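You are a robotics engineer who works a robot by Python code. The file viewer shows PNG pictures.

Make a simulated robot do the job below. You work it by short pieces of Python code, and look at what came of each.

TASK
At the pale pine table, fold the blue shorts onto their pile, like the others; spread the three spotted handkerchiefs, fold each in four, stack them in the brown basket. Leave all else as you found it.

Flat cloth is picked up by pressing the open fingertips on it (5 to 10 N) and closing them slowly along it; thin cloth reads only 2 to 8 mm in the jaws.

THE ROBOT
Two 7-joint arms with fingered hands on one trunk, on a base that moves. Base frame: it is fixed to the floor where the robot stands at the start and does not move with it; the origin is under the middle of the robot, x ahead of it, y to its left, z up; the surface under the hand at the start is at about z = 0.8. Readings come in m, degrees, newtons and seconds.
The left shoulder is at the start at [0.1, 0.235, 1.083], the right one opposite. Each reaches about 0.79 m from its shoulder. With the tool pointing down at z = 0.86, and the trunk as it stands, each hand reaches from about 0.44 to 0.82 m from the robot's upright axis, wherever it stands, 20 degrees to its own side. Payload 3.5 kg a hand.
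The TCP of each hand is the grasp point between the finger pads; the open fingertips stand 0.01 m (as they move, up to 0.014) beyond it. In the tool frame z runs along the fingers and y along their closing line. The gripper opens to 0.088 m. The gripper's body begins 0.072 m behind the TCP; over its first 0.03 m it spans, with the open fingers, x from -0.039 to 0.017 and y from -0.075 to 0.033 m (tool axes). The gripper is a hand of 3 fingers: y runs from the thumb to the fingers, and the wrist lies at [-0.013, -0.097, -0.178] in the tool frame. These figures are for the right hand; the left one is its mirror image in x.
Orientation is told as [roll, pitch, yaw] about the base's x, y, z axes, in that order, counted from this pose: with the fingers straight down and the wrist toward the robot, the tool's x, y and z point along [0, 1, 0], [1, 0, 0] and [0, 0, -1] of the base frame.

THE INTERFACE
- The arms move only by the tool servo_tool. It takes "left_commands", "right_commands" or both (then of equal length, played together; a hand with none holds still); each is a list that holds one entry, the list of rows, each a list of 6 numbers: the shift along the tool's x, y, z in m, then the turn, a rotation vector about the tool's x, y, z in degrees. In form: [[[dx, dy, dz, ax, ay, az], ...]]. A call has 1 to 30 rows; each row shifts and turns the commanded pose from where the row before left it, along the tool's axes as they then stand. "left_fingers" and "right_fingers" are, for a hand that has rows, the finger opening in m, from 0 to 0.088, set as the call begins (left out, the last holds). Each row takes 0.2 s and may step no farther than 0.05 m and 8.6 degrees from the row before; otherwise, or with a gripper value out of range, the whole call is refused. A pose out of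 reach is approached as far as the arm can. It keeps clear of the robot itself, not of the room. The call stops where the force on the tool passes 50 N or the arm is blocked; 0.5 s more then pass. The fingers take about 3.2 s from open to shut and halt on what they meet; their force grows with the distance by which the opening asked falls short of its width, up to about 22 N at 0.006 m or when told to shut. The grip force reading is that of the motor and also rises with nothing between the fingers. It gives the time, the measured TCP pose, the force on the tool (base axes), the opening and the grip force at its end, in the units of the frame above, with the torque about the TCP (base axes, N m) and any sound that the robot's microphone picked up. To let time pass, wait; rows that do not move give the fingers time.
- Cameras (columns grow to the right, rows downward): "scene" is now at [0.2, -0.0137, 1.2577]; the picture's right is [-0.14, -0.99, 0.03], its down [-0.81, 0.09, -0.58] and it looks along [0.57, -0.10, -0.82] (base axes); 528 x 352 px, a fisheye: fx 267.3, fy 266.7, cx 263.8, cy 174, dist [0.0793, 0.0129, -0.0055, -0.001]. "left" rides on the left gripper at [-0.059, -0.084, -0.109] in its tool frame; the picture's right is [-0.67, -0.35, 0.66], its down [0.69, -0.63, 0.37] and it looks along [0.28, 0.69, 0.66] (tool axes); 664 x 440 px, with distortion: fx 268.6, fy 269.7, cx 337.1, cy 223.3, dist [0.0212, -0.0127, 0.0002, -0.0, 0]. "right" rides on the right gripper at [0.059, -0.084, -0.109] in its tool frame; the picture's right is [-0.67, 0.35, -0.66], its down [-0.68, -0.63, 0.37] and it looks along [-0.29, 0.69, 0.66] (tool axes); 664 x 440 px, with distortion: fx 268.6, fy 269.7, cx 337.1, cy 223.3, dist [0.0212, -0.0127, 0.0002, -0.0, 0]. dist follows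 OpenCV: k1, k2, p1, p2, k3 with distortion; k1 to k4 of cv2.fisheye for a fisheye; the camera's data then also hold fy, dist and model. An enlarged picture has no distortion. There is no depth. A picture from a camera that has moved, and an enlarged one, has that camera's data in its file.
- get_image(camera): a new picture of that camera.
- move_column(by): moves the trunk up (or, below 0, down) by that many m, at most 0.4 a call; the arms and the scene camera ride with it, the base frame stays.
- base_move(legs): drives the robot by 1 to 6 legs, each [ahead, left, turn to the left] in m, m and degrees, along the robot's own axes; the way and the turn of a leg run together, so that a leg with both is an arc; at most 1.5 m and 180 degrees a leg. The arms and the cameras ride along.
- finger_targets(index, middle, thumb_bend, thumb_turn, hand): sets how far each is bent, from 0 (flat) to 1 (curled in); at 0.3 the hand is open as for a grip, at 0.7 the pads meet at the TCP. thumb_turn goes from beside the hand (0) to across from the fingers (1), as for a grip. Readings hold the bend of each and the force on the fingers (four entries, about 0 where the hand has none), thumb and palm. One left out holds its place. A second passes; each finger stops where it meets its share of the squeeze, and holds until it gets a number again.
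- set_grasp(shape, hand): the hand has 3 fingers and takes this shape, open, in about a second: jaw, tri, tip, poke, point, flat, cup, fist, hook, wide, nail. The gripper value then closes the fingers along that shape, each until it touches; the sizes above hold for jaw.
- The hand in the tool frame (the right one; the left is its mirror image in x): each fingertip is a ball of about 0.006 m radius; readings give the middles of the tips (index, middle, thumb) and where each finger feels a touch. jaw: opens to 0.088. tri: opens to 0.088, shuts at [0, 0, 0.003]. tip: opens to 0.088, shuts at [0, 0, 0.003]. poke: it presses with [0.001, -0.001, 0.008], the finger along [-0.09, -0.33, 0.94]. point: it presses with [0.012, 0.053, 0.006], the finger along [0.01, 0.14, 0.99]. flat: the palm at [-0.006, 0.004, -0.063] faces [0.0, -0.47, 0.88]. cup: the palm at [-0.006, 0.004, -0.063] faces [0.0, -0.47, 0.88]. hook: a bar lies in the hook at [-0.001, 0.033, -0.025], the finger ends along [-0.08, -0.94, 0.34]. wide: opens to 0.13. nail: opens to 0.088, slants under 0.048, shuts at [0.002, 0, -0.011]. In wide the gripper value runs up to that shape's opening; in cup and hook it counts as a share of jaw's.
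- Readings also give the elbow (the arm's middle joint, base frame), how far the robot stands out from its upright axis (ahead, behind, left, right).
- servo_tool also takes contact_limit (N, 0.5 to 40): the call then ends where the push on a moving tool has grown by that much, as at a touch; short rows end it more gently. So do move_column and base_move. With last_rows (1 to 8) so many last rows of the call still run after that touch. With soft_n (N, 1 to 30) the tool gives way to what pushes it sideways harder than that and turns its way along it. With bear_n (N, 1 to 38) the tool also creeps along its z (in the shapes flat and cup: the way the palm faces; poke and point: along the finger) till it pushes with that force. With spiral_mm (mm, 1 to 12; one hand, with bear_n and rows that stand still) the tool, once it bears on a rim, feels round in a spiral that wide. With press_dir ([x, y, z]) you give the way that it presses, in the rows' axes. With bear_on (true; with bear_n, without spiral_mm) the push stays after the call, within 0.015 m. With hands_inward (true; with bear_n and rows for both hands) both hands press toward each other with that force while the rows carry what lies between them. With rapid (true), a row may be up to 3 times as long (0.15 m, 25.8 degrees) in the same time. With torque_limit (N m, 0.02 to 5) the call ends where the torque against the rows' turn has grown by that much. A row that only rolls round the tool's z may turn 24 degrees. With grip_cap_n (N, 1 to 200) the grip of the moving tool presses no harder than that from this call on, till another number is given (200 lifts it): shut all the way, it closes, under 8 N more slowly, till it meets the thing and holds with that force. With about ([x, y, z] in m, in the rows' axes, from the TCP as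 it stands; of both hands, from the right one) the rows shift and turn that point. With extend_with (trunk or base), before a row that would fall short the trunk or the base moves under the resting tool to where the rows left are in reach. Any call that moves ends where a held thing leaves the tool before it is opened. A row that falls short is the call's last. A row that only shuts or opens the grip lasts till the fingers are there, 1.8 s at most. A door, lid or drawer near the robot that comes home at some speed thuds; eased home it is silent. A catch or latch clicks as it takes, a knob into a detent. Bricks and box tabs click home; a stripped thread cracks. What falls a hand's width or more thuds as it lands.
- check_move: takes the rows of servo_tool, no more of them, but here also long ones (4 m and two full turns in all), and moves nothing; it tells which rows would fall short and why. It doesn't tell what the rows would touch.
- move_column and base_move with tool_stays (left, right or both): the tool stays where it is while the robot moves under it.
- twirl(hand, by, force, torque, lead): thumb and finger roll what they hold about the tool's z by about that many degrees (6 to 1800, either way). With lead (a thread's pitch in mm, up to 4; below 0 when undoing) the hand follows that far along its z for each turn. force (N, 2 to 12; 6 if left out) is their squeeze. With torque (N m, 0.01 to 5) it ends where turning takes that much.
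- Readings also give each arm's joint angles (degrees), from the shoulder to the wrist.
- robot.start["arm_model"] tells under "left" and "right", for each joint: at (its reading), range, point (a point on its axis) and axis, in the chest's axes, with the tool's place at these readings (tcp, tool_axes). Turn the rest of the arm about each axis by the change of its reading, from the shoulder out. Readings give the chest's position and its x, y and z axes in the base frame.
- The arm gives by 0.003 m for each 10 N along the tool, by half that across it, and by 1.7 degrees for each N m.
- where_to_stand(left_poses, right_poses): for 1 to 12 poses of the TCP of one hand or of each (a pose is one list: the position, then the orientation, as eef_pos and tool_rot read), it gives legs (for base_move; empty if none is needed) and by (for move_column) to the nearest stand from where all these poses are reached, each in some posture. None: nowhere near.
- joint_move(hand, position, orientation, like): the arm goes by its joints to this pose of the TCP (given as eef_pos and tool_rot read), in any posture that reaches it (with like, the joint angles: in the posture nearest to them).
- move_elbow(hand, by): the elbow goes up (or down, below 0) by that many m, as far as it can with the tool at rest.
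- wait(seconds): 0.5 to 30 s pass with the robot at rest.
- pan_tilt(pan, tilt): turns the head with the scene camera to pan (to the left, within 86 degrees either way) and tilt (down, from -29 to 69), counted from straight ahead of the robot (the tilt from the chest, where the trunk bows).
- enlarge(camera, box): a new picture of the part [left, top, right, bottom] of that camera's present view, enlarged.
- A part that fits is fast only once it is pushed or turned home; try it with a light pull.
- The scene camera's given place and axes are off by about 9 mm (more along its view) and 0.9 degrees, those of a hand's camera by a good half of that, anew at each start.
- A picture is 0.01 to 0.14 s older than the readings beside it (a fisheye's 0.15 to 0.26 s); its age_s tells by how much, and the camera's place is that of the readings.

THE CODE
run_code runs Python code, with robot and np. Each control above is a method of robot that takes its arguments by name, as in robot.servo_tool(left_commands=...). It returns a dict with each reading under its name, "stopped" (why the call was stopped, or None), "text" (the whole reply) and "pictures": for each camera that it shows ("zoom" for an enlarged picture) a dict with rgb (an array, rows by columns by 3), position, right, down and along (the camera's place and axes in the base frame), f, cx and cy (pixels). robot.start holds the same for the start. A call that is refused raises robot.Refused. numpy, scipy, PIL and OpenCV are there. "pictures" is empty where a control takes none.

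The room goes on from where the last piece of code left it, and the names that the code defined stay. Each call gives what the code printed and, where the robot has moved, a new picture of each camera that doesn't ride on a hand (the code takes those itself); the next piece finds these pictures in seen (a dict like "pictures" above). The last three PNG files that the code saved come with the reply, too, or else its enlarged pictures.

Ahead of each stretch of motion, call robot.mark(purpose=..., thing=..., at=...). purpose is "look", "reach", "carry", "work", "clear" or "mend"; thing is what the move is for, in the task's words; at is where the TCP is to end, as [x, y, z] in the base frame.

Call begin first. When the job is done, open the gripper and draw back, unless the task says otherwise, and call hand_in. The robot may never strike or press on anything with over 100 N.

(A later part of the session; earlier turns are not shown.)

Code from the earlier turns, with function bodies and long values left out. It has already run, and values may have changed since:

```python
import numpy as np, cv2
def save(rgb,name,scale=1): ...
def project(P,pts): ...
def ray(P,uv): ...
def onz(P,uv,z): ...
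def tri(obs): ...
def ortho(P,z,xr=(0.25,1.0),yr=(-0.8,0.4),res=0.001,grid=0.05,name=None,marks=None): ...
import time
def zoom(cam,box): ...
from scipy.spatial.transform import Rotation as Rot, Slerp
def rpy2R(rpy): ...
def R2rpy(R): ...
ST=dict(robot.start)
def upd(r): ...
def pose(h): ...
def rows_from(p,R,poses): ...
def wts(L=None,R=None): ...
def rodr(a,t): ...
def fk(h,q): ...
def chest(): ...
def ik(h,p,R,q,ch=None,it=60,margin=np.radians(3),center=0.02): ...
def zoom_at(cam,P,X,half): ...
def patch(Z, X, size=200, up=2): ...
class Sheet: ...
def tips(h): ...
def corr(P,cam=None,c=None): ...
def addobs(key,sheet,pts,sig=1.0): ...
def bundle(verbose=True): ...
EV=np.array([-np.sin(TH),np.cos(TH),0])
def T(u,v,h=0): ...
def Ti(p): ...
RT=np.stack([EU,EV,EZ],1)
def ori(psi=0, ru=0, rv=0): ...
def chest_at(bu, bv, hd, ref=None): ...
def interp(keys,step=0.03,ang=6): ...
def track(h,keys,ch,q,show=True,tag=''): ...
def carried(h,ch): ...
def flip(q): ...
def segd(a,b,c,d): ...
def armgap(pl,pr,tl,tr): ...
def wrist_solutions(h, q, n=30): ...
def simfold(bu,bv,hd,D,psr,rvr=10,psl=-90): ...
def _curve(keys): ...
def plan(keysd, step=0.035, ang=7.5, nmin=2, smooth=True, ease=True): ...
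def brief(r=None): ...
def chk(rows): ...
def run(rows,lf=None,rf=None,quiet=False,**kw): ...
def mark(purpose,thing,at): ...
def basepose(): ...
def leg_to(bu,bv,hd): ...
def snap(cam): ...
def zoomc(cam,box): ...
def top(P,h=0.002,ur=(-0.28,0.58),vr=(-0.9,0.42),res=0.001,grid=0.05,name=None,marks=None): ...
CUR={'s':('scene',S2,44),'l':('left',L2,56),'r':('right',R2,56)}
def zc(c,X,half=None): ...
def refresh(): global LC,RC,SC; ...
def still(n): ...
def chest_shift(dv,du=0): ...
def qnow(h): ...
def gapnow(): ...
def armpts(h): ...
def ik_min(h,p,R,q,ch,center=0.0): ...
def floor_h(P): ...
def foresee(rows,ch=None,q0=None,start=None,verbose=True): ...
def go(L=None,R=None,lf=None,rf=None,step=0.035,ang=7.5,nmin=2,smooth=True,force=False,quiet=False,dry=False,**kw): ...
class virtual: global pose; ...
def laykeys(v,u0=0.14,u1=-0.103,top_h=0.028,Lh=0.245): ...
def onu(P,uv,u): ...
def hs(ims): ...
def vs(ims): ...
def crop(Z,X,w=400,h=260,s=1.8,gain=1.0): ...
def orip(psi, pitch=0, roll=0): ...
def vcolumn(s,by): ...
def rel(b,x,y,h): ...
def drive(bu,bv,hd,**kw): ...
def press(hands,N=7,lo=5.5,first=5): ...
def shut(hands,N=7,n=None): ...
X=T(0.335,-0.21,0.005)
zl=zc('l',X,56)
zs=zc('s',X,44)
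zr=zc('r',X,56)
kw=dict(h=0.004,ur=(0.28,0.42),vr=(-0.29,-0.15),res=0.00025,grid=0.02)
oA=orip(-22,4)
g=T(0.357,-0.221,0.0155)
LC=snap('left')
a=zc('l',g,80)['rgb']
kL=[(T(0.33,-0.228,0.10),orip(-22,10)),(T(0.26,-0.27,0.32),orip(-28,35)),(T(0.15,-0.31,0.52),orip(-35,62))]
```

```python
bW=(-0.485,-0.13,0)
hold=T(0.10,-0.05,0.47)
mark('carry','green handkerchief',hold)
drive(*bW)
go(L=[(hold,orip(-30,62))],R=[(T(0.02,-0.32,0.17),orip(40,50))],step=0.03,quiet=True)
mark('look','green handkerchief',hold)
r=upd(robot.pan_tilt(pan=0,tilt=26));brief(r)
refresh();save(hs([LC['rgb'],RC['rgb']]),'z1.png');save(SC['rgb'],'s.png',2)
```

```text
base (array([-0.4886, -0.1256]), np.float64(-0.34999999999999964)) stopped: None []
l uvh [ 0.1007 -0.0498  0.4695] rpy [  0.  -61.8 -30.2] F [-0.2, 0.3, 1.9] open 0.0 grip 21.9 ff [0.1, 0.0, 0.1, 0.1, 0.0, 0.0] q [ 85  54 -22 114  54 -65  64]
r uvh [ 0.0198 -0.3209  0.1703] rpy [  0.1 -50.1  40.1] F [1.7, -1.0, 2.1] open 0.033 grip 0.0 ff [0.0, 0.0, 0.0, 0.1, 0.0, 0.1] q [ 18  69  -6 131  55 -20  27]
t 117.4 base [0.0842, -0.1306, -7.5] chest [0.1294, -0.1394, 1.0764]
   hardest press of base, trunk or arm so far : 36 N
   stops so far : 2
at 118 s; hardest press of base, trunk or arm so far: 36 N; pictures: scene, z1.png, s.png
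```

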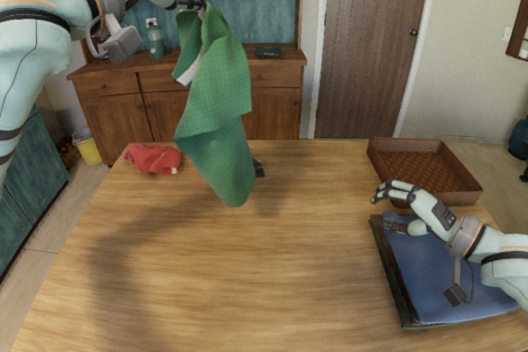

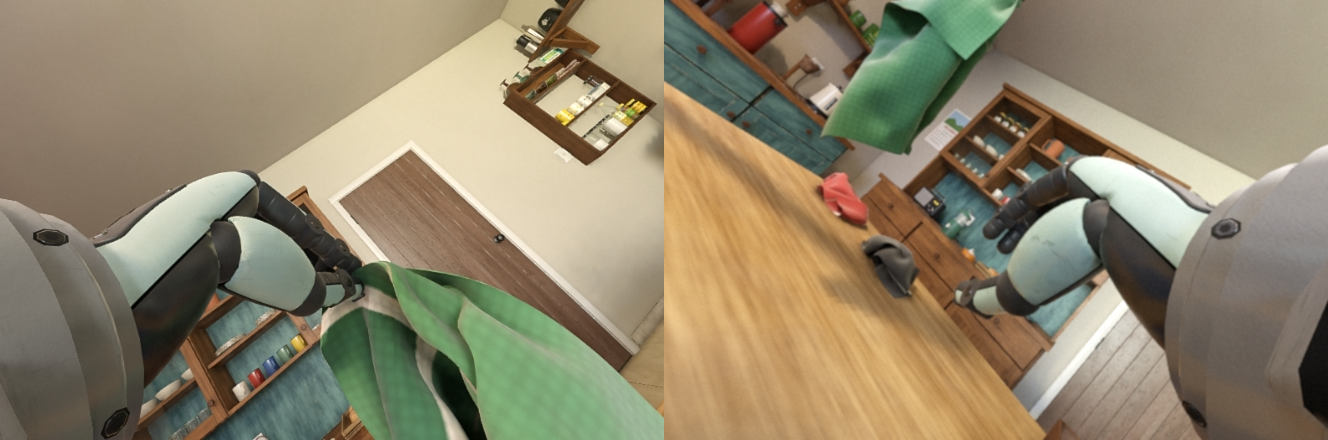

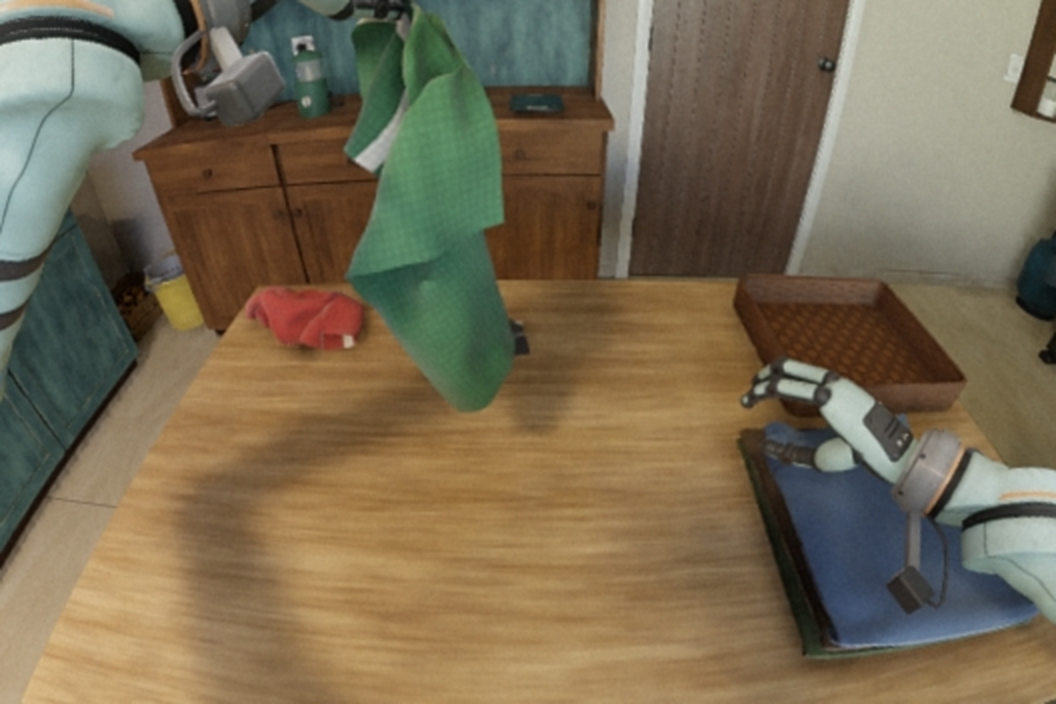

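```python
Zs=zoomc('scene',[110,0,330,220]);Zr=zoomc('right',[130,0,370,170])
save(Zs['rgb'],'z1.png',1.8);save(Zr['rgb'],'z2.png',1.8);print(Zs['rgb'].shape,Zr['rgb'].shape)
```

```text
(528, 528, 3) (441, 664, 3)
at 118 s; hardest press of base, trunk or arm so far: 36 N; pictures: z1.png, z2.png
```

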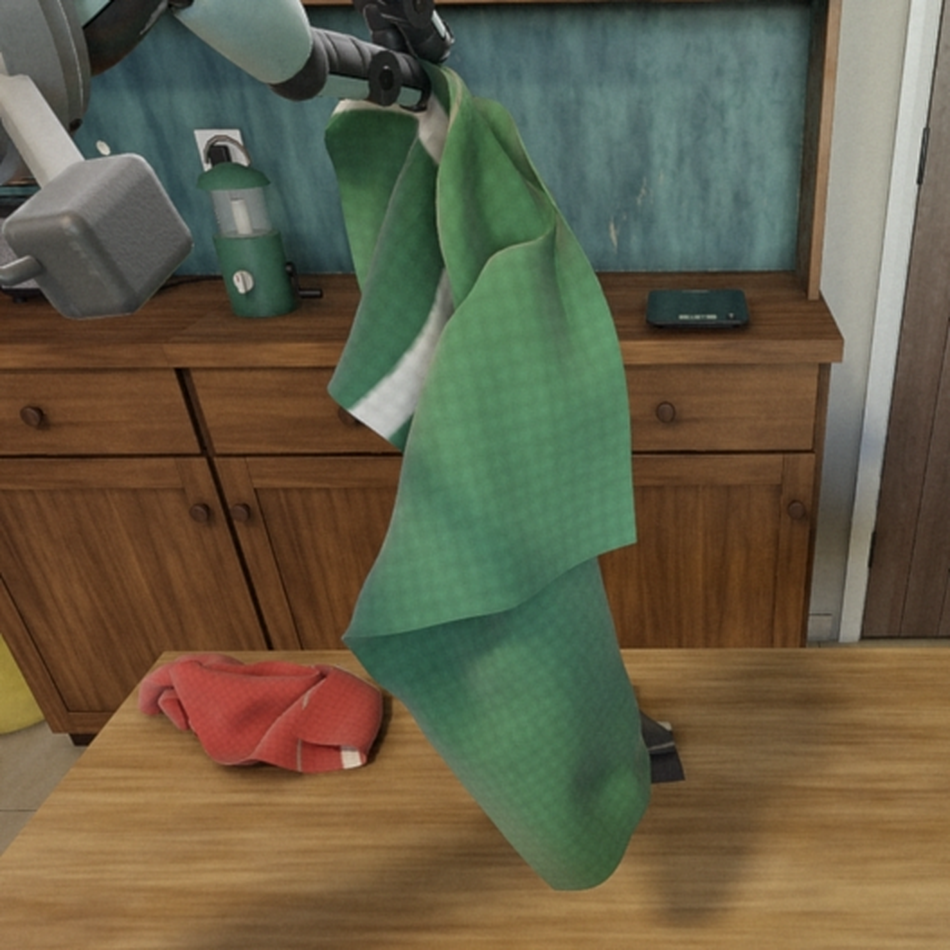

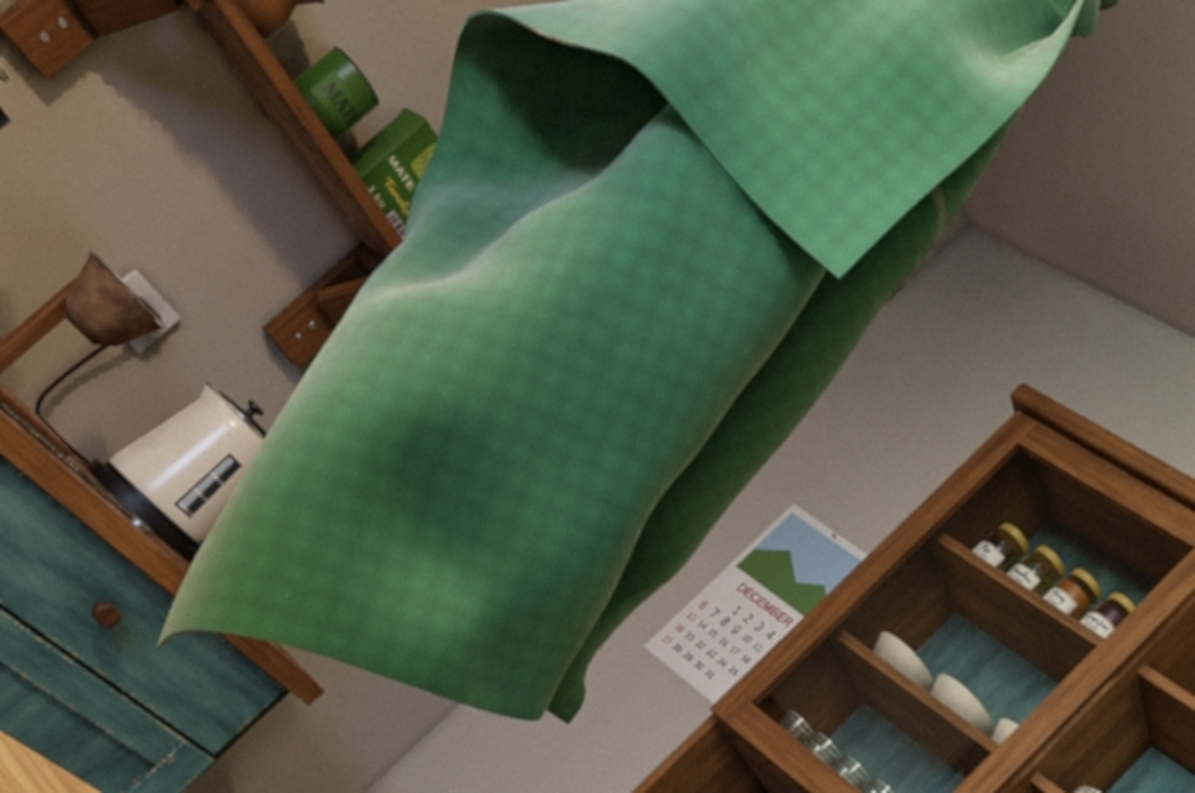

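```python
def px(x,y,s): return (np.array([x,y],float)+0.5)/s-0.5
def corner3d(Z1,c1,e1s,Z2,c2,e2s):
    X,res=tri([(Z1,c1),(Z2,c2)]);ds=[]
    for a,b in zip(e1s,e2s):
        n1=np.cross(*ray(Z1,[c1,a]));n2=np.cross(*ray(Z2,[c2,b]));n1/=np.linalg.norm(n1);n2/=np.linalg.norm(n2)
        d=np.cross(n1,n2);cond=np.linalg.norm(d);d/=cond
        if (project(Z1,X+0.01*d)[0]-project(Z1,X)[0])@(np.array(a)-c1)<0: d=-d
        ds.append(d);print('edge',RT.T@d,'cond %.2f'%cond)
    bis=ds[0]+ds[1];bis/=np.linalg.norm(bis);n=np.cross(ds[0],ds[1]);n/=np.linalg.norm(n)
    print('corner',Ti(X),res,'angle %.0f'%np.degrees(np.arccos(ds[0]@ds[1])),'bis',RT.T@bis,'n',RT.T@n)
    return X,ds,bis,n
XB,dsB,bisB,nB=corner3d(Zs,px(636,542,1.8),[px(630,410,1.8),px(585,560,1.8)],Zr,px(838,277,1.8),[px(940,185,1.8),px(770,220,1.8)])
print(Ti(tri([(Zs,px(345,637,1.8)),(Zr,px(470,18,1.8))])[0]),Ti(tri([(Zs,px(575,880,1.8)),(Zr,px(160,643,1.8))])[0]))
print(Ti(SC['position']),Ti(RC['position']),Ti(ST['right_elbow']),Ti(ST['left_elbow']))
```

```text
edge [0.0195 0.0082 0.9998] cond 0.75
edge [-0.4673  0.8772 -0.1103] cond 0.83
corner [ 0.0798 -0.1128  0.3149] [array([-1.1,  1.3]), array([2.7, 0.3])] angle 96 bis [-0.336   0.6645  0.6675] n [-0.8835 -0.468   0.0211]
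[ 0.0395 -0.0083  0.2988] [ 0.0629 -0.0768  0.1425]
[-0.262  -0.1314  0.4786] [-0.1268 -0.3735  0.1744] [-0.3403 -0.6426  0.158 ] [-0.1282  0.2698  0.278 ]
at 118 s; hardest press of base, trunk or arm so far: 36 N; pictures: none, as the robot has not moved
```

```python
def frame(z,y):
    z=np.asarray(z,float);z=z/np.linalg.norm(z);y=np.asarray(y,float);y=y-z*(y@z);y/=np.linalg.norm(y);return np.stack([np.cross(y,z),y,z],1)
zB=RT@np.array([-0.40,0.91,0.05]);oB=frame(zB,-nB)
gB=XB+0.013*dsB[1]+0.02*dsB[0]
pre=gB-0.06*oB[:,2]
ok=go(R=[(pre,oB)],dry=True)
V=virtual();V.go(R=[(pre,oB),(gB,oB)])
if ok:
    mark('reach','green handkerchief',gB);go(R=[(pre,oB)],rf=0.028)
    refresh();Zr=zc('r',XB,90);Zs=zc('s',XB,60);save(hs([RC['rgb'],Zr['rgb']]),'z1.png');save(Zs['rgb'],'z2.png',1.5)
    print(project(Zr,XB)+[664,0],project(Zs,XB)*1.5)
```

```text
foresee {'left': {'arm': 0.276, 'cam': 0.447, 'err': np.float64(0.0), 'q': [84, 54, -22, 114, 53, -65, 64], 'elb': [-0.13, 0.27, 0.28]}, 'right': {'arm': 0.145, 'cam': 0.121, 'err': np.float64(0.0), 'q': [73, 48, -34, 86, 146, -46, 50], 'elb': [-0.14, -0.52, 0.21]}} gap 0.139
16 rows: every row is in reach
foresee {'left': {'arm': 0.276, 'cam': 0.447, 'err': np.float64(0.0), 'q': [84, 54, -22, 114, 53, -65, 64], 'elb': [-0.13, 0.27, 0.28]}, 'right': {'arm': 0.147, 'cam': 0.122, 'err': np.float64(0.0), 'q': [80, 50, -46, 93, 145, -30, 47], 'elb': [-0.13, -0.51, 0.24]}} gap 0.112
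l uvh [ 0.1006 -0.0491  0.4696] rpy [  0.  -61.8 -30.2] F [-0.3, 0.0, 2.0] open 0.0 grip 22.1 ff [0.1, 0.0, 0.0, 0.0, 0.1, 0.0] q [ 85  54 -22 115  54 -66  64]
r uvh [ 0.0989 -0.1554  0.3299] rpy [92.8  1.4 23.8] F [0.1, 2.6, 0.4] open 0.0279 grip 0.0 ff [0.1, 0.1, 0.0, 0.0, 0.0, 0.0] q [ 73  48 -33  87 144 -46  52]
t 121.4 base [0.0842, -0.1306, -7.5] chest [0.1305, -0.1389, 1.0764]
   right joints allow a turn about the tool's z of : [80.0, -100.0]
   hardest press of base, trunk or arm so far : 36 N
   stops so far : 2
[[996.3185 220.4534]] [[405.3981 418.4344]]
at 121 s; hardest press of base, trunk or arm so far: 36 N; pictures: scene, z1.png, z2.png
```

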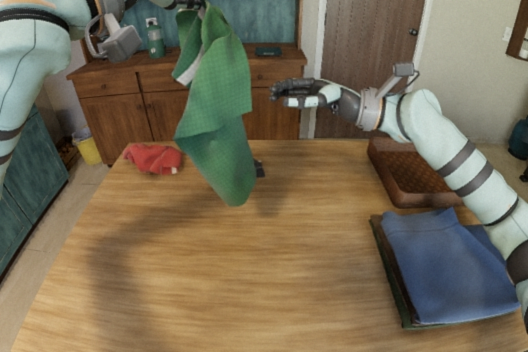

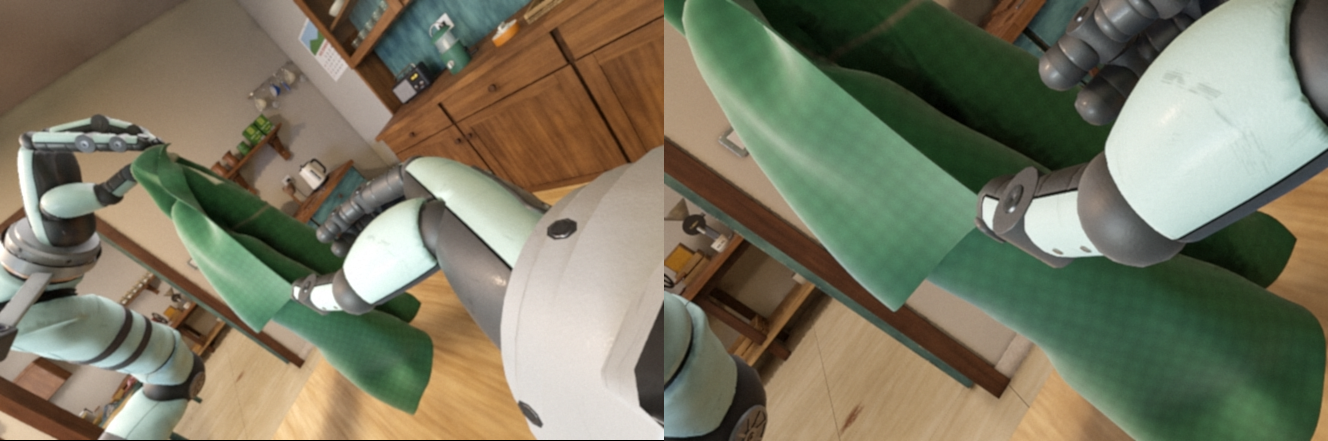

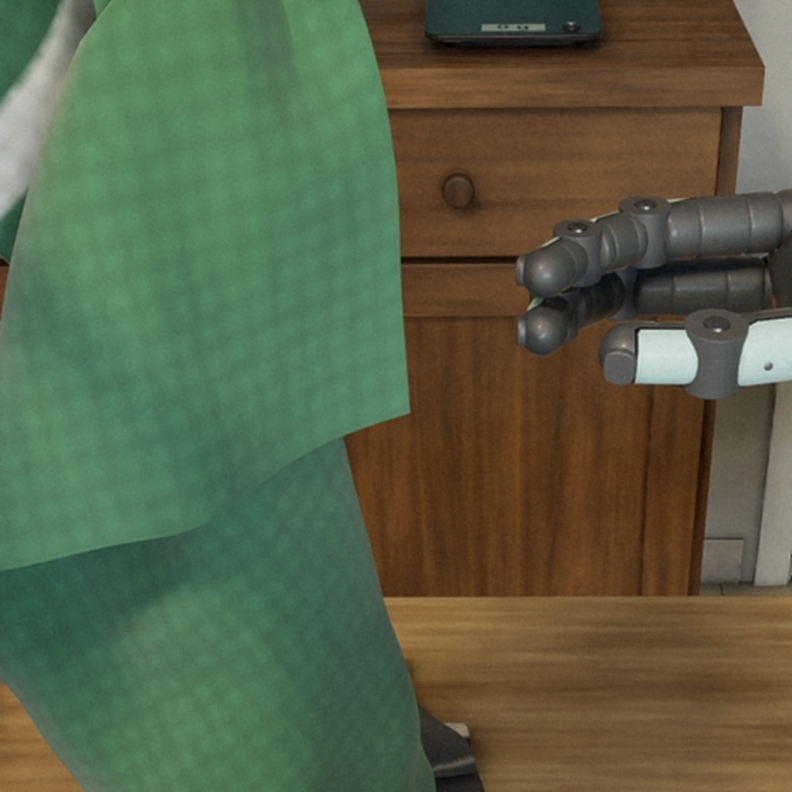

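```python
gB=XB+0.014*dsB[1]+0.021*dsB[0]+0.002*nB
go(R=[(gB,oB)],step=0.015,quiet=True)
RC=snap('right');CUR['r']=('right',RC,56);a=zc('r',gB,70)['rgb']
def pinch_air(h,n=7,**kw):
    r=run({h:still(n)},lf=0.0 if h=='left' else None,rf=0.0 if h=='right' else None,quiet=True,**kw)
    t=np.array(ST[h+'_fingertips']);print(h,'grip',ST[h+'_grip_force'],'gap %.4f'%(t[:2,1].mean()-t[2,1]),'dist',np.linalg.norm(t[:2]-t[2],axis=1),t.tolist(),r['stopped'])
pinch_air('right')
refresh();save(hs([a,zc('r',gB,70)['rgb']]),'z1.png');save(zc('s',gB,60)['rgb'],'z2.png',1.5)
```

```text
right grip 21.3 gap 0.0030 dist [0.0081 0.0092] [[0.0063, 0.0041, 0.0036], [-0.0087, -0.0012, 0.0027], [0.0005, -0.0015, 0.0028]] None
at 128 s; hardest press of base, trunk or arm so far: 36 N; pictures: scene, z1.png, z2.png
```

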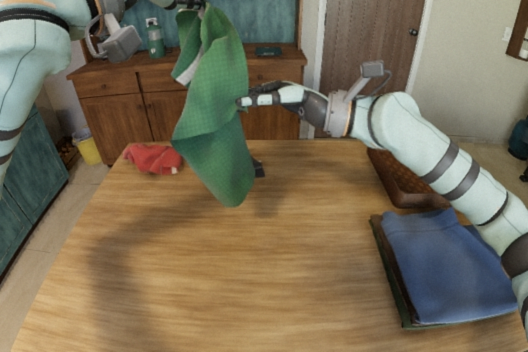

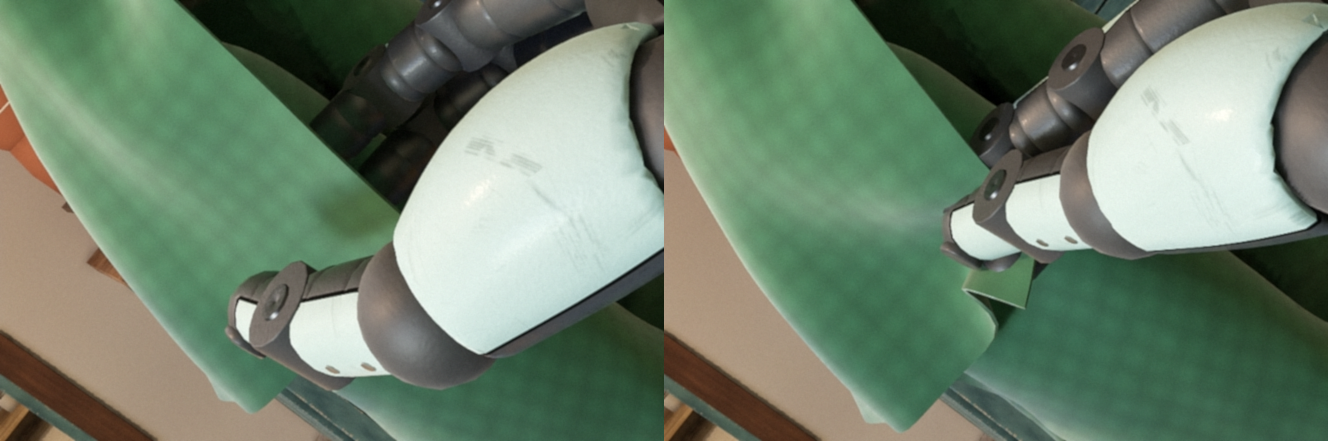

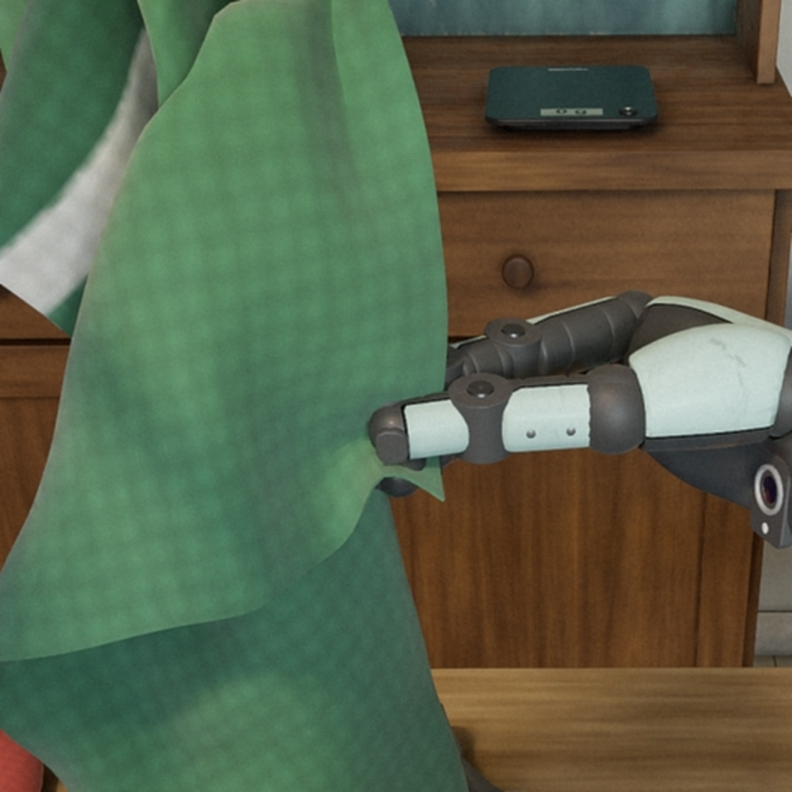

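```python
kR=[(T(0.09,-0.15,0.39),orip(55,80,40)),(T(0.095,-0.19,0.45),orip(40,68,10))]
mark('work','green handkerchief',kR[-1][0])
V=virtual();V.go(R=kR)
print(R2rpy(RT.T@oB),[np.degrees(Rot.from_matrix(oB.T@k[1]).magnitude()) for k in kR],[np.degrees(Rot.from_matrix(oB.T@orip(66,90,r)).magnitude()) for r in(-90,90)])
kR=[(T(0.095,-0.19,0.44),orip(42,68,0))]
go(R=kR,step=0.025)
t=np.array(ST['right_fingertips']);print(t)
refresh();save(hs([LC['rgb'],RC['rgb']]),'z1.png');save(zoomc('scene',[110,0,350,240])['rgb'],'z2.png',1.7)
```

```text
foresee {'left': {'arm': 0.276, 'cam': 0.447, 'err': np.float64(0.0), 'q': [84, 54, -22, 114, 53, -65, 64], 'elb': [-0.13, 0.27, 0.28]}, 'right': {'arm': 0.158, 'cam': 0.384, 'err': np.float64(0.0), 'q': [157, 70, -130, 118, 147, 47, -31], 'elb': [-0.24, -0.52, 0.51]}} gap 0.093
[92.8804  1.4186 23.7998] [np.float64(74.973319683454), np.float64(97.8253006184789)] [np.float64(177.5365515574583), np.float64(47.86556306680055)]
l uvh [ 0.1008 -0.0491  0.4695] rpy [ -0.1 -61.8 -30.1] F [1.3, 1.0, 1.1] open 0.0 grip 22.0 ff [0.1, 0.0, 0.0, 0.0, 0.1, 0.0] q [ 85  54 -22 115  54 -66  64]
r uvh [ 0.0953 -0.1902  0.4398] rpy [  0.1 -68.1  41.8] F [1.9, 2.9, -0.5] open 0.0 grip 22.4 ff [0.0, 0.1, 0.0, 0.0, 0.0, 0.1] q [ 84  65 -36 115  35 -34  74]
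t 131.8 base [0.0842, -0.1306, -7.5] chest [0.1304, -0.139, 1.0761]
   right joints allow a turn about the tool's z of : [100.0, -290.0]
   hardest press of base, trunk or arm so far : 36 N
   stops so far : 2
[[ 0.0063  0.0029  0.0047]
 [-0.0103  0.0016  0.0042]
 [ 0.      0.0023  0.0022]]
at 133 s; hardest press of base, trunk or arm so far: 36 N; pictures: scene, z1.png, z2.png
```

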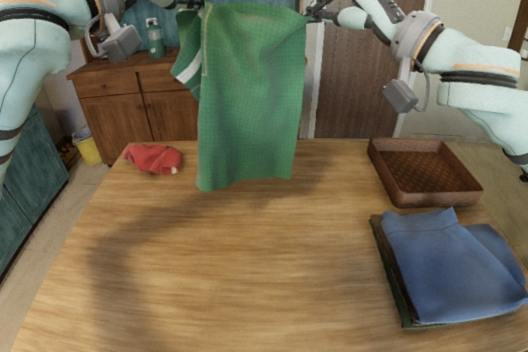

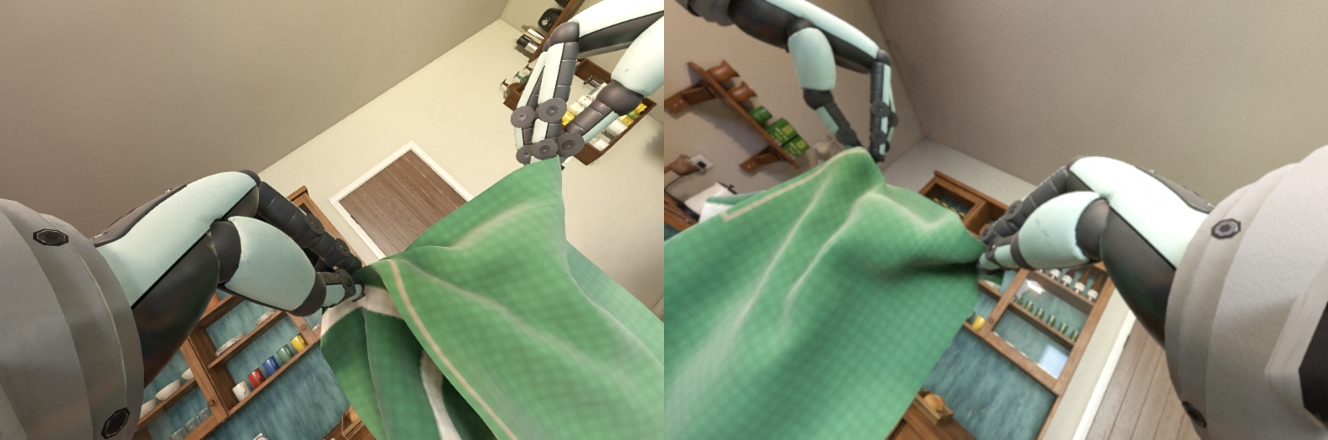

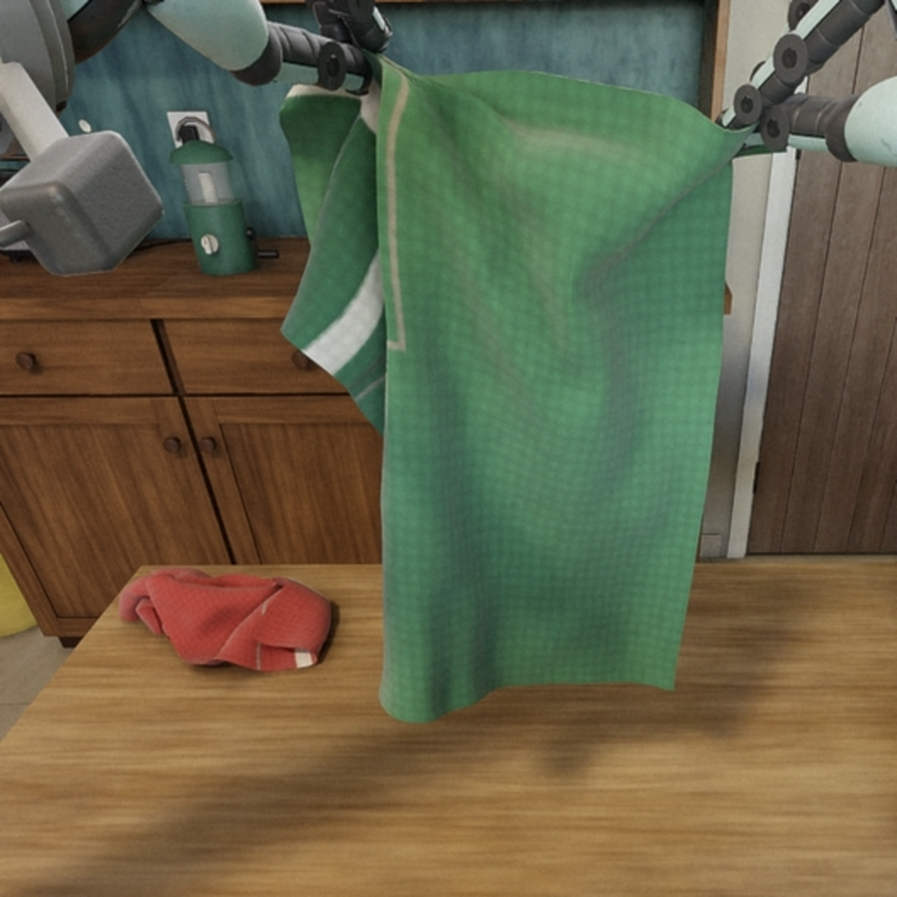

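```python
mark('reach','green handkerchief',T(0.02,0.08,0.19))
pl,Rl=pose('left')
go(L=[(pl-0.006*Rl[:,2],Rl)],lf=0.03,nmin=4,quiet=True)
go(L=[(pl-0.05*Rl[:,2]+0.03*EV,Rl),(T(0.03,0.08,0.32),orip(-36,56)),(T(0.02,0.08,0.19),orip(-42,50))],R=[(T(0.095,-0.185,0.45),orip(42,68)),(T(0.10,-0.165,0.47),orip(38,66)),(T(0.10,-0.16,0.475),orip(36,64))],step=0.035)
def settle(cam='scene',n=4):
    a=snap(cam)
    for i in range(n):
        time.sleep(0.6);b=snap(cam);d=np.abs(cv2.GaussianBlur(a['rgb'].astype(np.float32),(5,5),0)-cv2.GaussianBlur(b['rgb'].astype(np.float32),(5,5),0)).max(2);m=int((d>25).sum());a=b
        if m<30: break
    print('moving px',m)
settle();refresh();save(hs([LC['rgb'],RC['rgb']]),'z1.png');Zs=zoomc('scene',[160,0,400,240]);save(Zs['rgb'],'z2.png',1.8)
```

```text
l uvh [0.021  0.0789 0.1893] rpy [  0.2 -50.3 -41.8] F [1.1, 1.0, 1.2] open 0.0283 grip 0.0 ff [0.0, 0.1, 0.0, 0.0, 0.0, 0.1] q [ 16  70   1 130  76 -21  10]
r uvh [ 0.0997 -0.1598  0.4755] rpy [ -0.8 -63.9  36.6] F [1.7, 1.2, 0.1] open 0.0 grip 22.1 ff [0.1, 0.0, 0.0, 0.0, 0.1, 0.0] q [ 98  61 -43 111  44 -49  77]
t 139.0 base [0.0842, -0.1306, -7.5] chest [0.1295, -0.1382, 1.0764]
   left joints allow a turn about the tool's z of : [0.0, -60.0]
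   right joints allow a turn about the tool's z of : [90.0, -30.0]
   hardest press of base, trunk or arm so far : 36 N
   stops so far : 2
moving px 806
at 143 s; hardest press of base, trunk or arm so far: 36 N; pictures: scene, z1.png, z2.png
```

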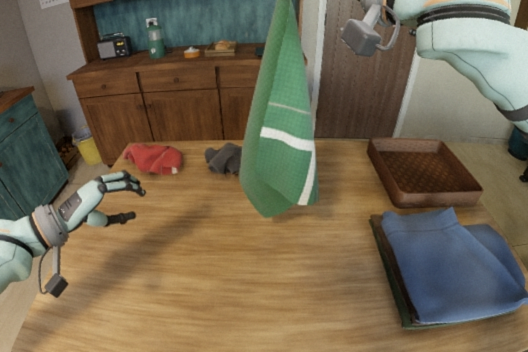

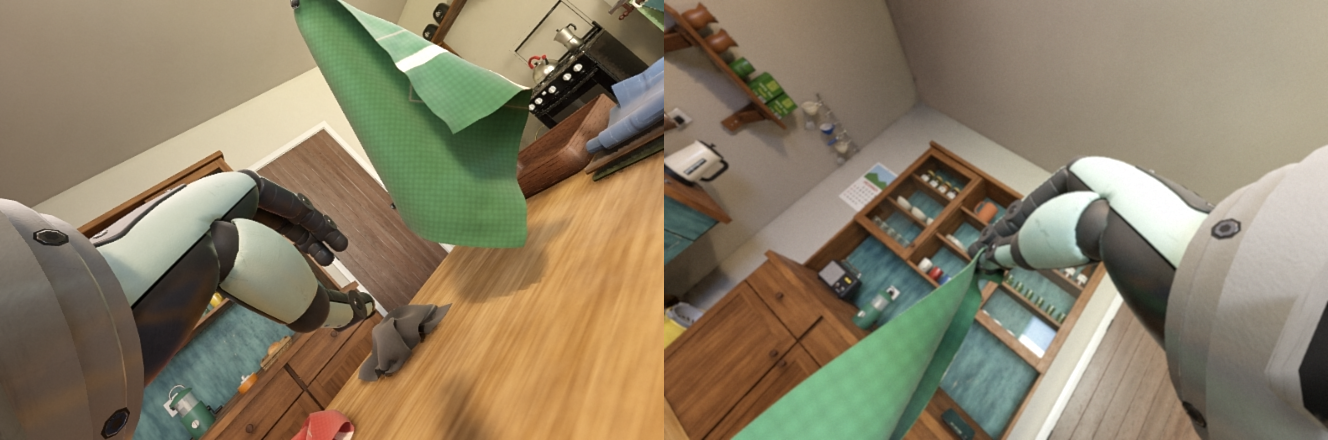

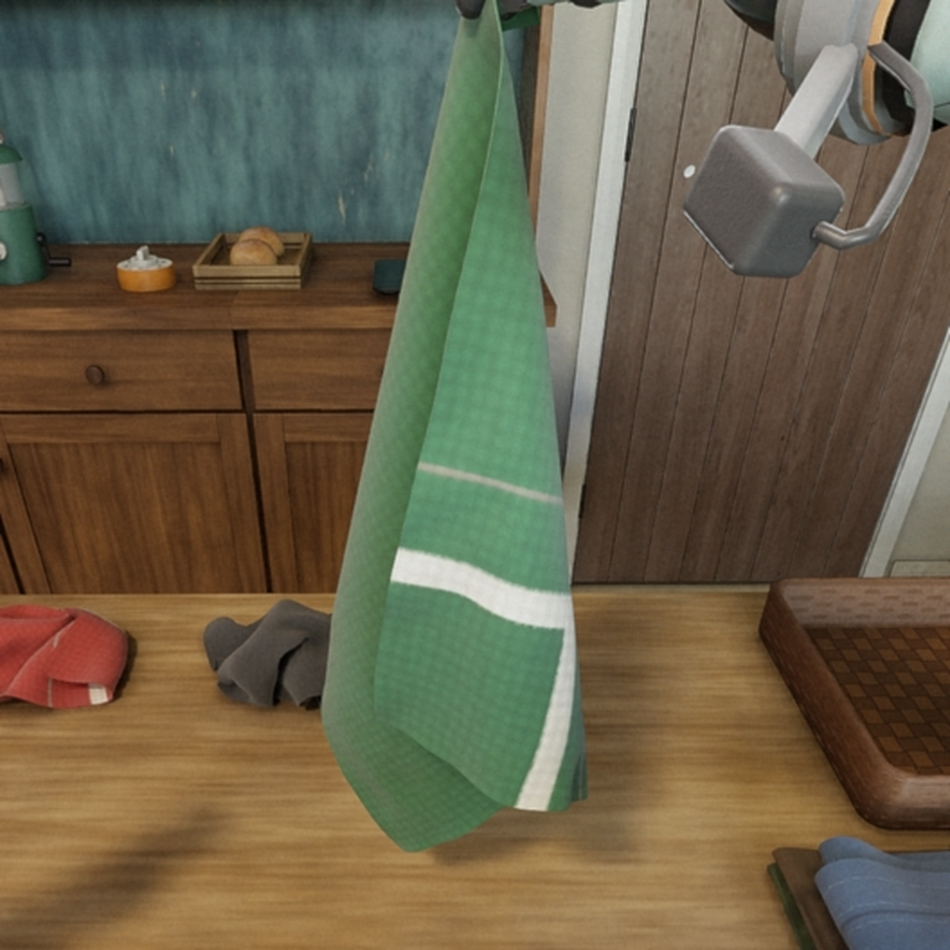

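```python
XA=T(0.05,-0.15,0.2)
ims=[]
for i in range(3):
    r=upd(robot.wait(seconds=0.7));Z=zc('s',XA,44);ims.append(Z['rgb'][100:428,100:428])
refresh();Zs=zc('s',XA,60);Zl=zc('l',XA,90)
save(hs(ims),'z3.png');save(Zs['rgb'],'z2.png',1.5);save(Zl['rgb'],'z1.png',1.5);print(ST['time'])
```

```text
146.2
at 146 s; hardest press of base, trunk or arm so far: 36 N; pictures: scene, z3.png, z2.png, z1.png
```

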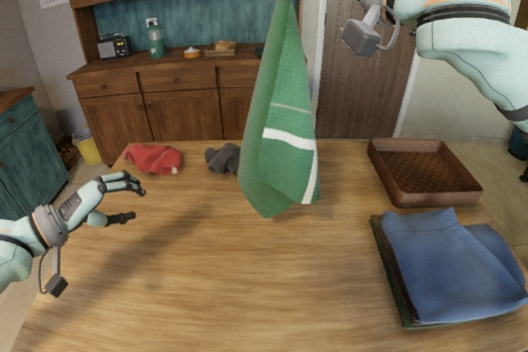

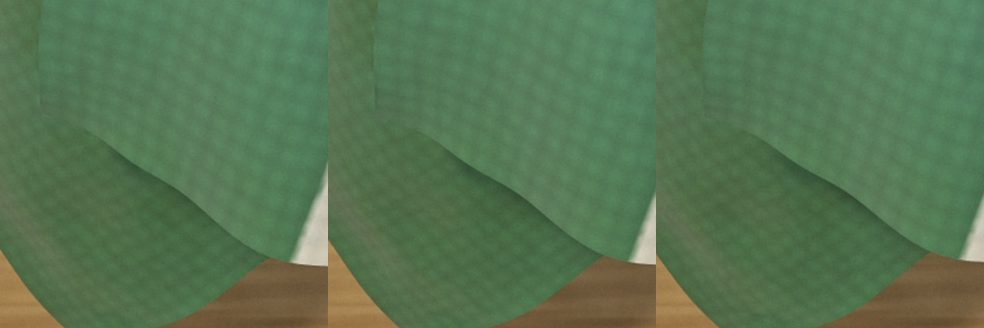

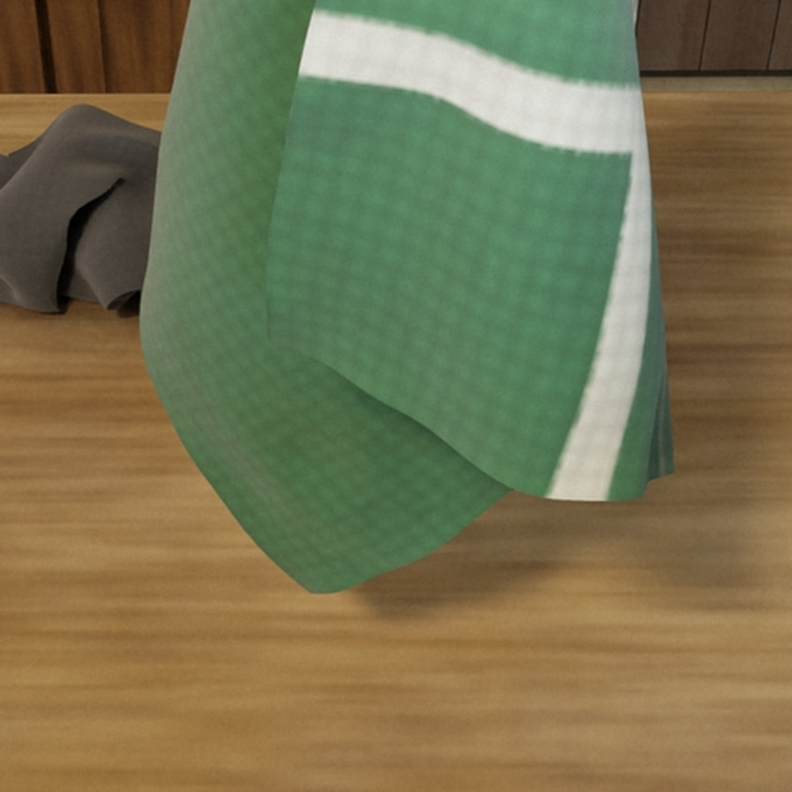

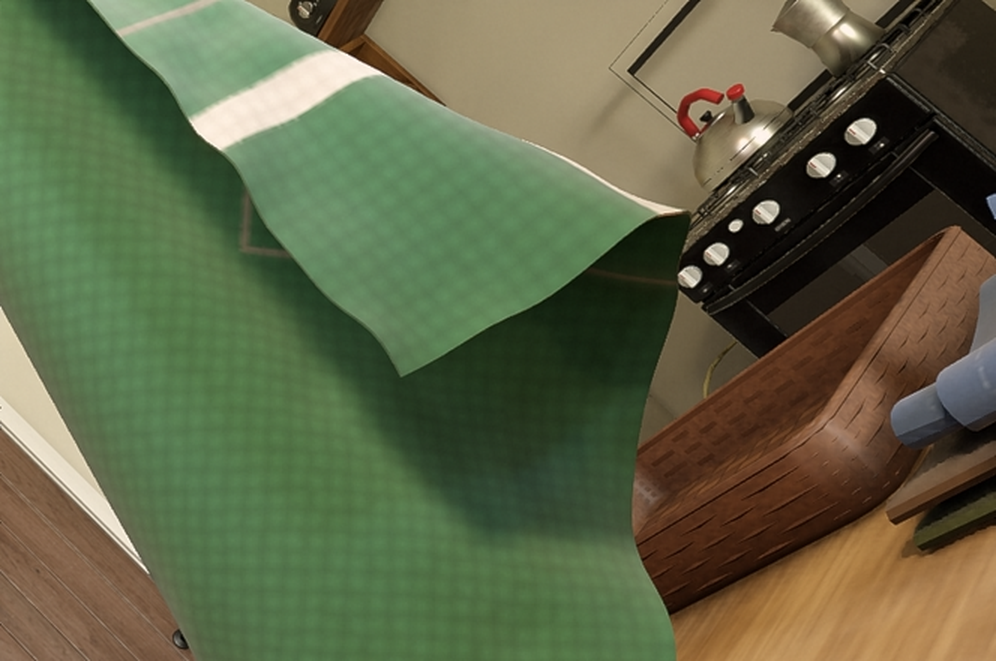

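```python
XA,dsA,bisA,nA=corner3d(Zs,px(269,340,1.5),[px(272,200,1.5),px(380,400,1.5)],Zl,px(402,377,1.5),[px(320,290,1.5),px(490,325,1.5)])
print(Ti(tri([(Zs,px(298,77,1.5)),(Zl,px(222,152,1.5))])[0]),Ti(tri([(Zs,px(547,497,1.5)),(Zl,px(657,214,1.5))])[0]))
print('side',np.linalg.norm(XA-pose('right')[0]))
```

```text
edge [-0.0448 -0.0353  0.9984] cond 0.80
edge [-0.4465 -0.863  -0.2363] cond 0.83
corner [ 0.0588 -0.1196  0.2092] [array([0.5, 1. ]), array([-1.1,  0.1])] angle 101 bis [-0.3849 -0.7038  0.5971] n [ 0.8853 -0.4644  0.0233]
[ 0.0515 -0.1273  0.2889] [ 0.0212 -0.185   0.193 ]
side 0.2722875557777341
at 146 s; hardest press of base, trunk or arm so far: 36 N; pictures: none, as the robot has not moved
```

```python
oAa=frame(RT@np.array([-0.36,-0.92,0.0]),nA)
gA=XA+0.014*dsA[1]+0.021*dsA[0];pre=gA-0.07*oAa[:,2]
kL=[(pre,oAa),(gA,oAa)]
if go(L=kL,dry=True):
    mark('reach','green handkerchief',gA);go(L=kL,lf=0.028,step=0.025,quiet=True)
    LC=snap('left');CUR['l']=('left',LC,56);a=zc('l',gA,70)['rgb']
    refresh();save(hs([LC['rgb'],a]),'z1.png');save(zc('s',gA,60)['rgb'],'z2.png',1.5)
```

```text
foresee {'left': {'arm': 0.151, 'cam': 0.198, 'err': np.float64(0.0), 'q': [61, 49, -40, 100, 136, -28, 38], 'elb': [-0.16, 0.28, 0.16]}, 'right': {'arm': 0.276, 'cam': 0.448, 'err': np.float64(0.0), 'q': [97, 61, -43, 111, 44, -48, 76], 'elb': [-0.14, -0.53, 0.34]}} gap 0.208
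17 rows: every row is in reach
at 152 s; hardest press of base, trunk or arm so far: 36 N; pictures: scene, z1.png, z2.png
```

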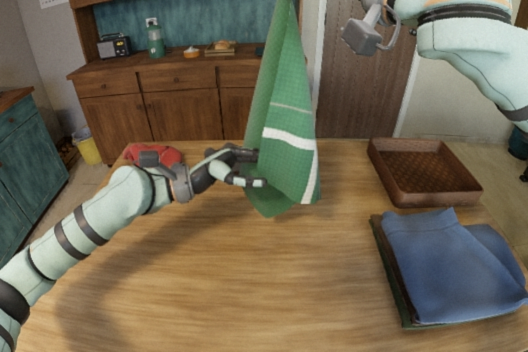

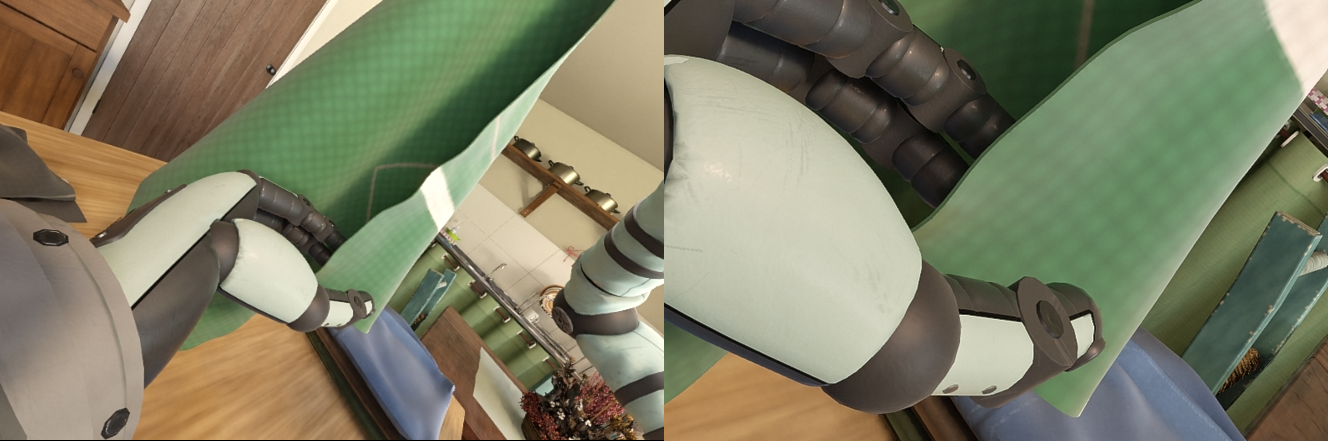

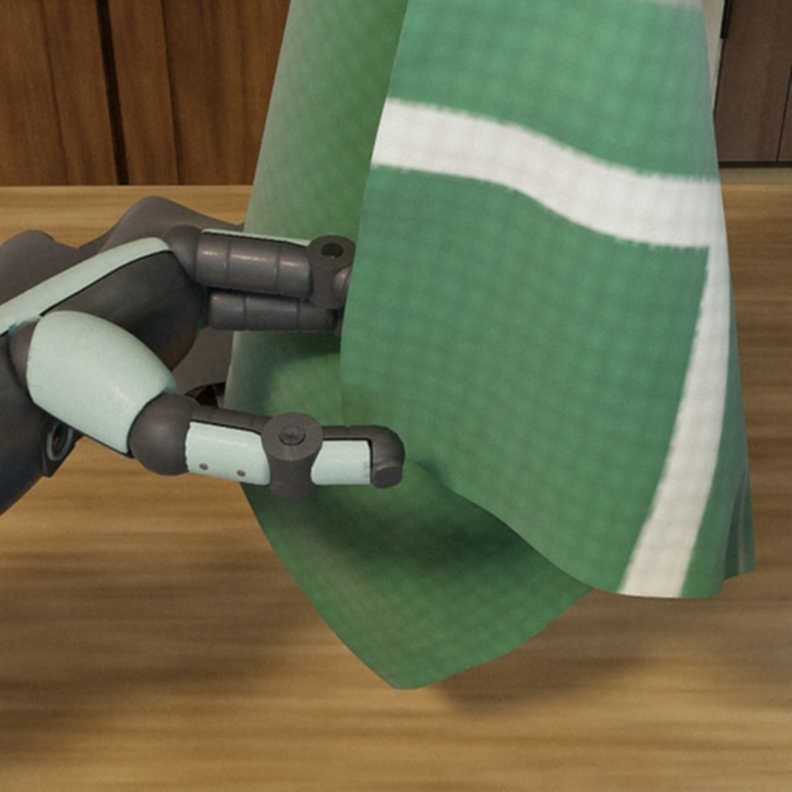

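```python
pinch_air('left')
print(np.linalg.norm(pose('left')[0]-pose('right')[0]))
vc=-0.13;W=0.248
kL=[(T(0.11,-0.04,0.265),orip(-50,70,0)),(T(0.19,vc+W/2,0.335),orip(-35,52))]
kR=[(T(0.145,-0.225,0.415),orip(36,58)),(T(0.19,vc-W/2,0.335),orip(35,52))]
# blend the left hand's turn evenly
kL[0]=(kL[0][0],Slerp([0,1],Rot.from_matrix([pose('left')[1],kL[1][1]]))(0.5).as_matrix())
rows=plan({'left':kL,'right':kR},0.025);ok,out=foresee(rows);print('max span',max(np.linalg.norm(a[2]-b[2]) for a,b in zip(out['left'],out['right'])))
mark('work','green handkerchief',kL[-1][0])
go(L=kL,R=kR,step=0.025)
refresh();save(hs([LC['rgb'],RC['rgb']]),'z1.png');Zs=zoomc('scene',[150,20,380,250]);save(Zs['rgb'],'z2.png',1.7)
```

```text
left grip 22.0 gap 0.0076 dist [0.0082 0.0108] [[-0.0048, 0.0015, 0.0034], [0.0064, 0.0034, 0.0031], [-0.0002, -0.0051, 0.002]] None
0.25503462510020075
foresee {'left': {'arm': 0.15, 'cam': 0.286, 'err': np.float64(0.0), 'q': [78, 63, -38, 99, 60, -32, 41], 'elb': [-0.16, 0.31, 0.26]}, 'right': {'arm': 0.249, 'cam': 0.336, 'err': np.float64(0.0), 'q': [88, 69, -55, 99, 51, -22, 55], 'elb': [-0.17, -0.57, 0.31]}} gap 0.203
max span 0.2536077093783588
l uvh [ 0.19   -0.0053  0.3352] rpy [ -0.1 -52.3 -34.9] F [0.6, 2.9, -0.4] open 0.0 grip 21.7 ff [0.0, 0.1, 0.0, 0.0, 0.0, 0.0] q [ 78  63 -38 100  59 -32  43]
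r uvh [ 0.1895 -0.2529  0.3343] rpy [  0.4 -52.3  34.8] F [0.6, 1.4, 1.0] open 0.0 grip 21.8 ff [0.1, 0.1, 0.1, 0.0, 0.0, 0.1] q [ 88  70 -54 100  50 -23  56]
t 158.8 base [0.0842, -0.1306, -7.5] chest [0.1307, -0.139, 1.0756]
   left joints allow a turn about the tool's z of : [0.0, -140.0]
   right joints allow a turn about the tool's z of : [140.0, -10.0]
   hardest press of base, trunk or arm so far : 36 N
   stops so far : 2
at 160 s; hardest press of base, trunk or arm so far: 36 N; pictures: scene, z1.png, z2.png
```

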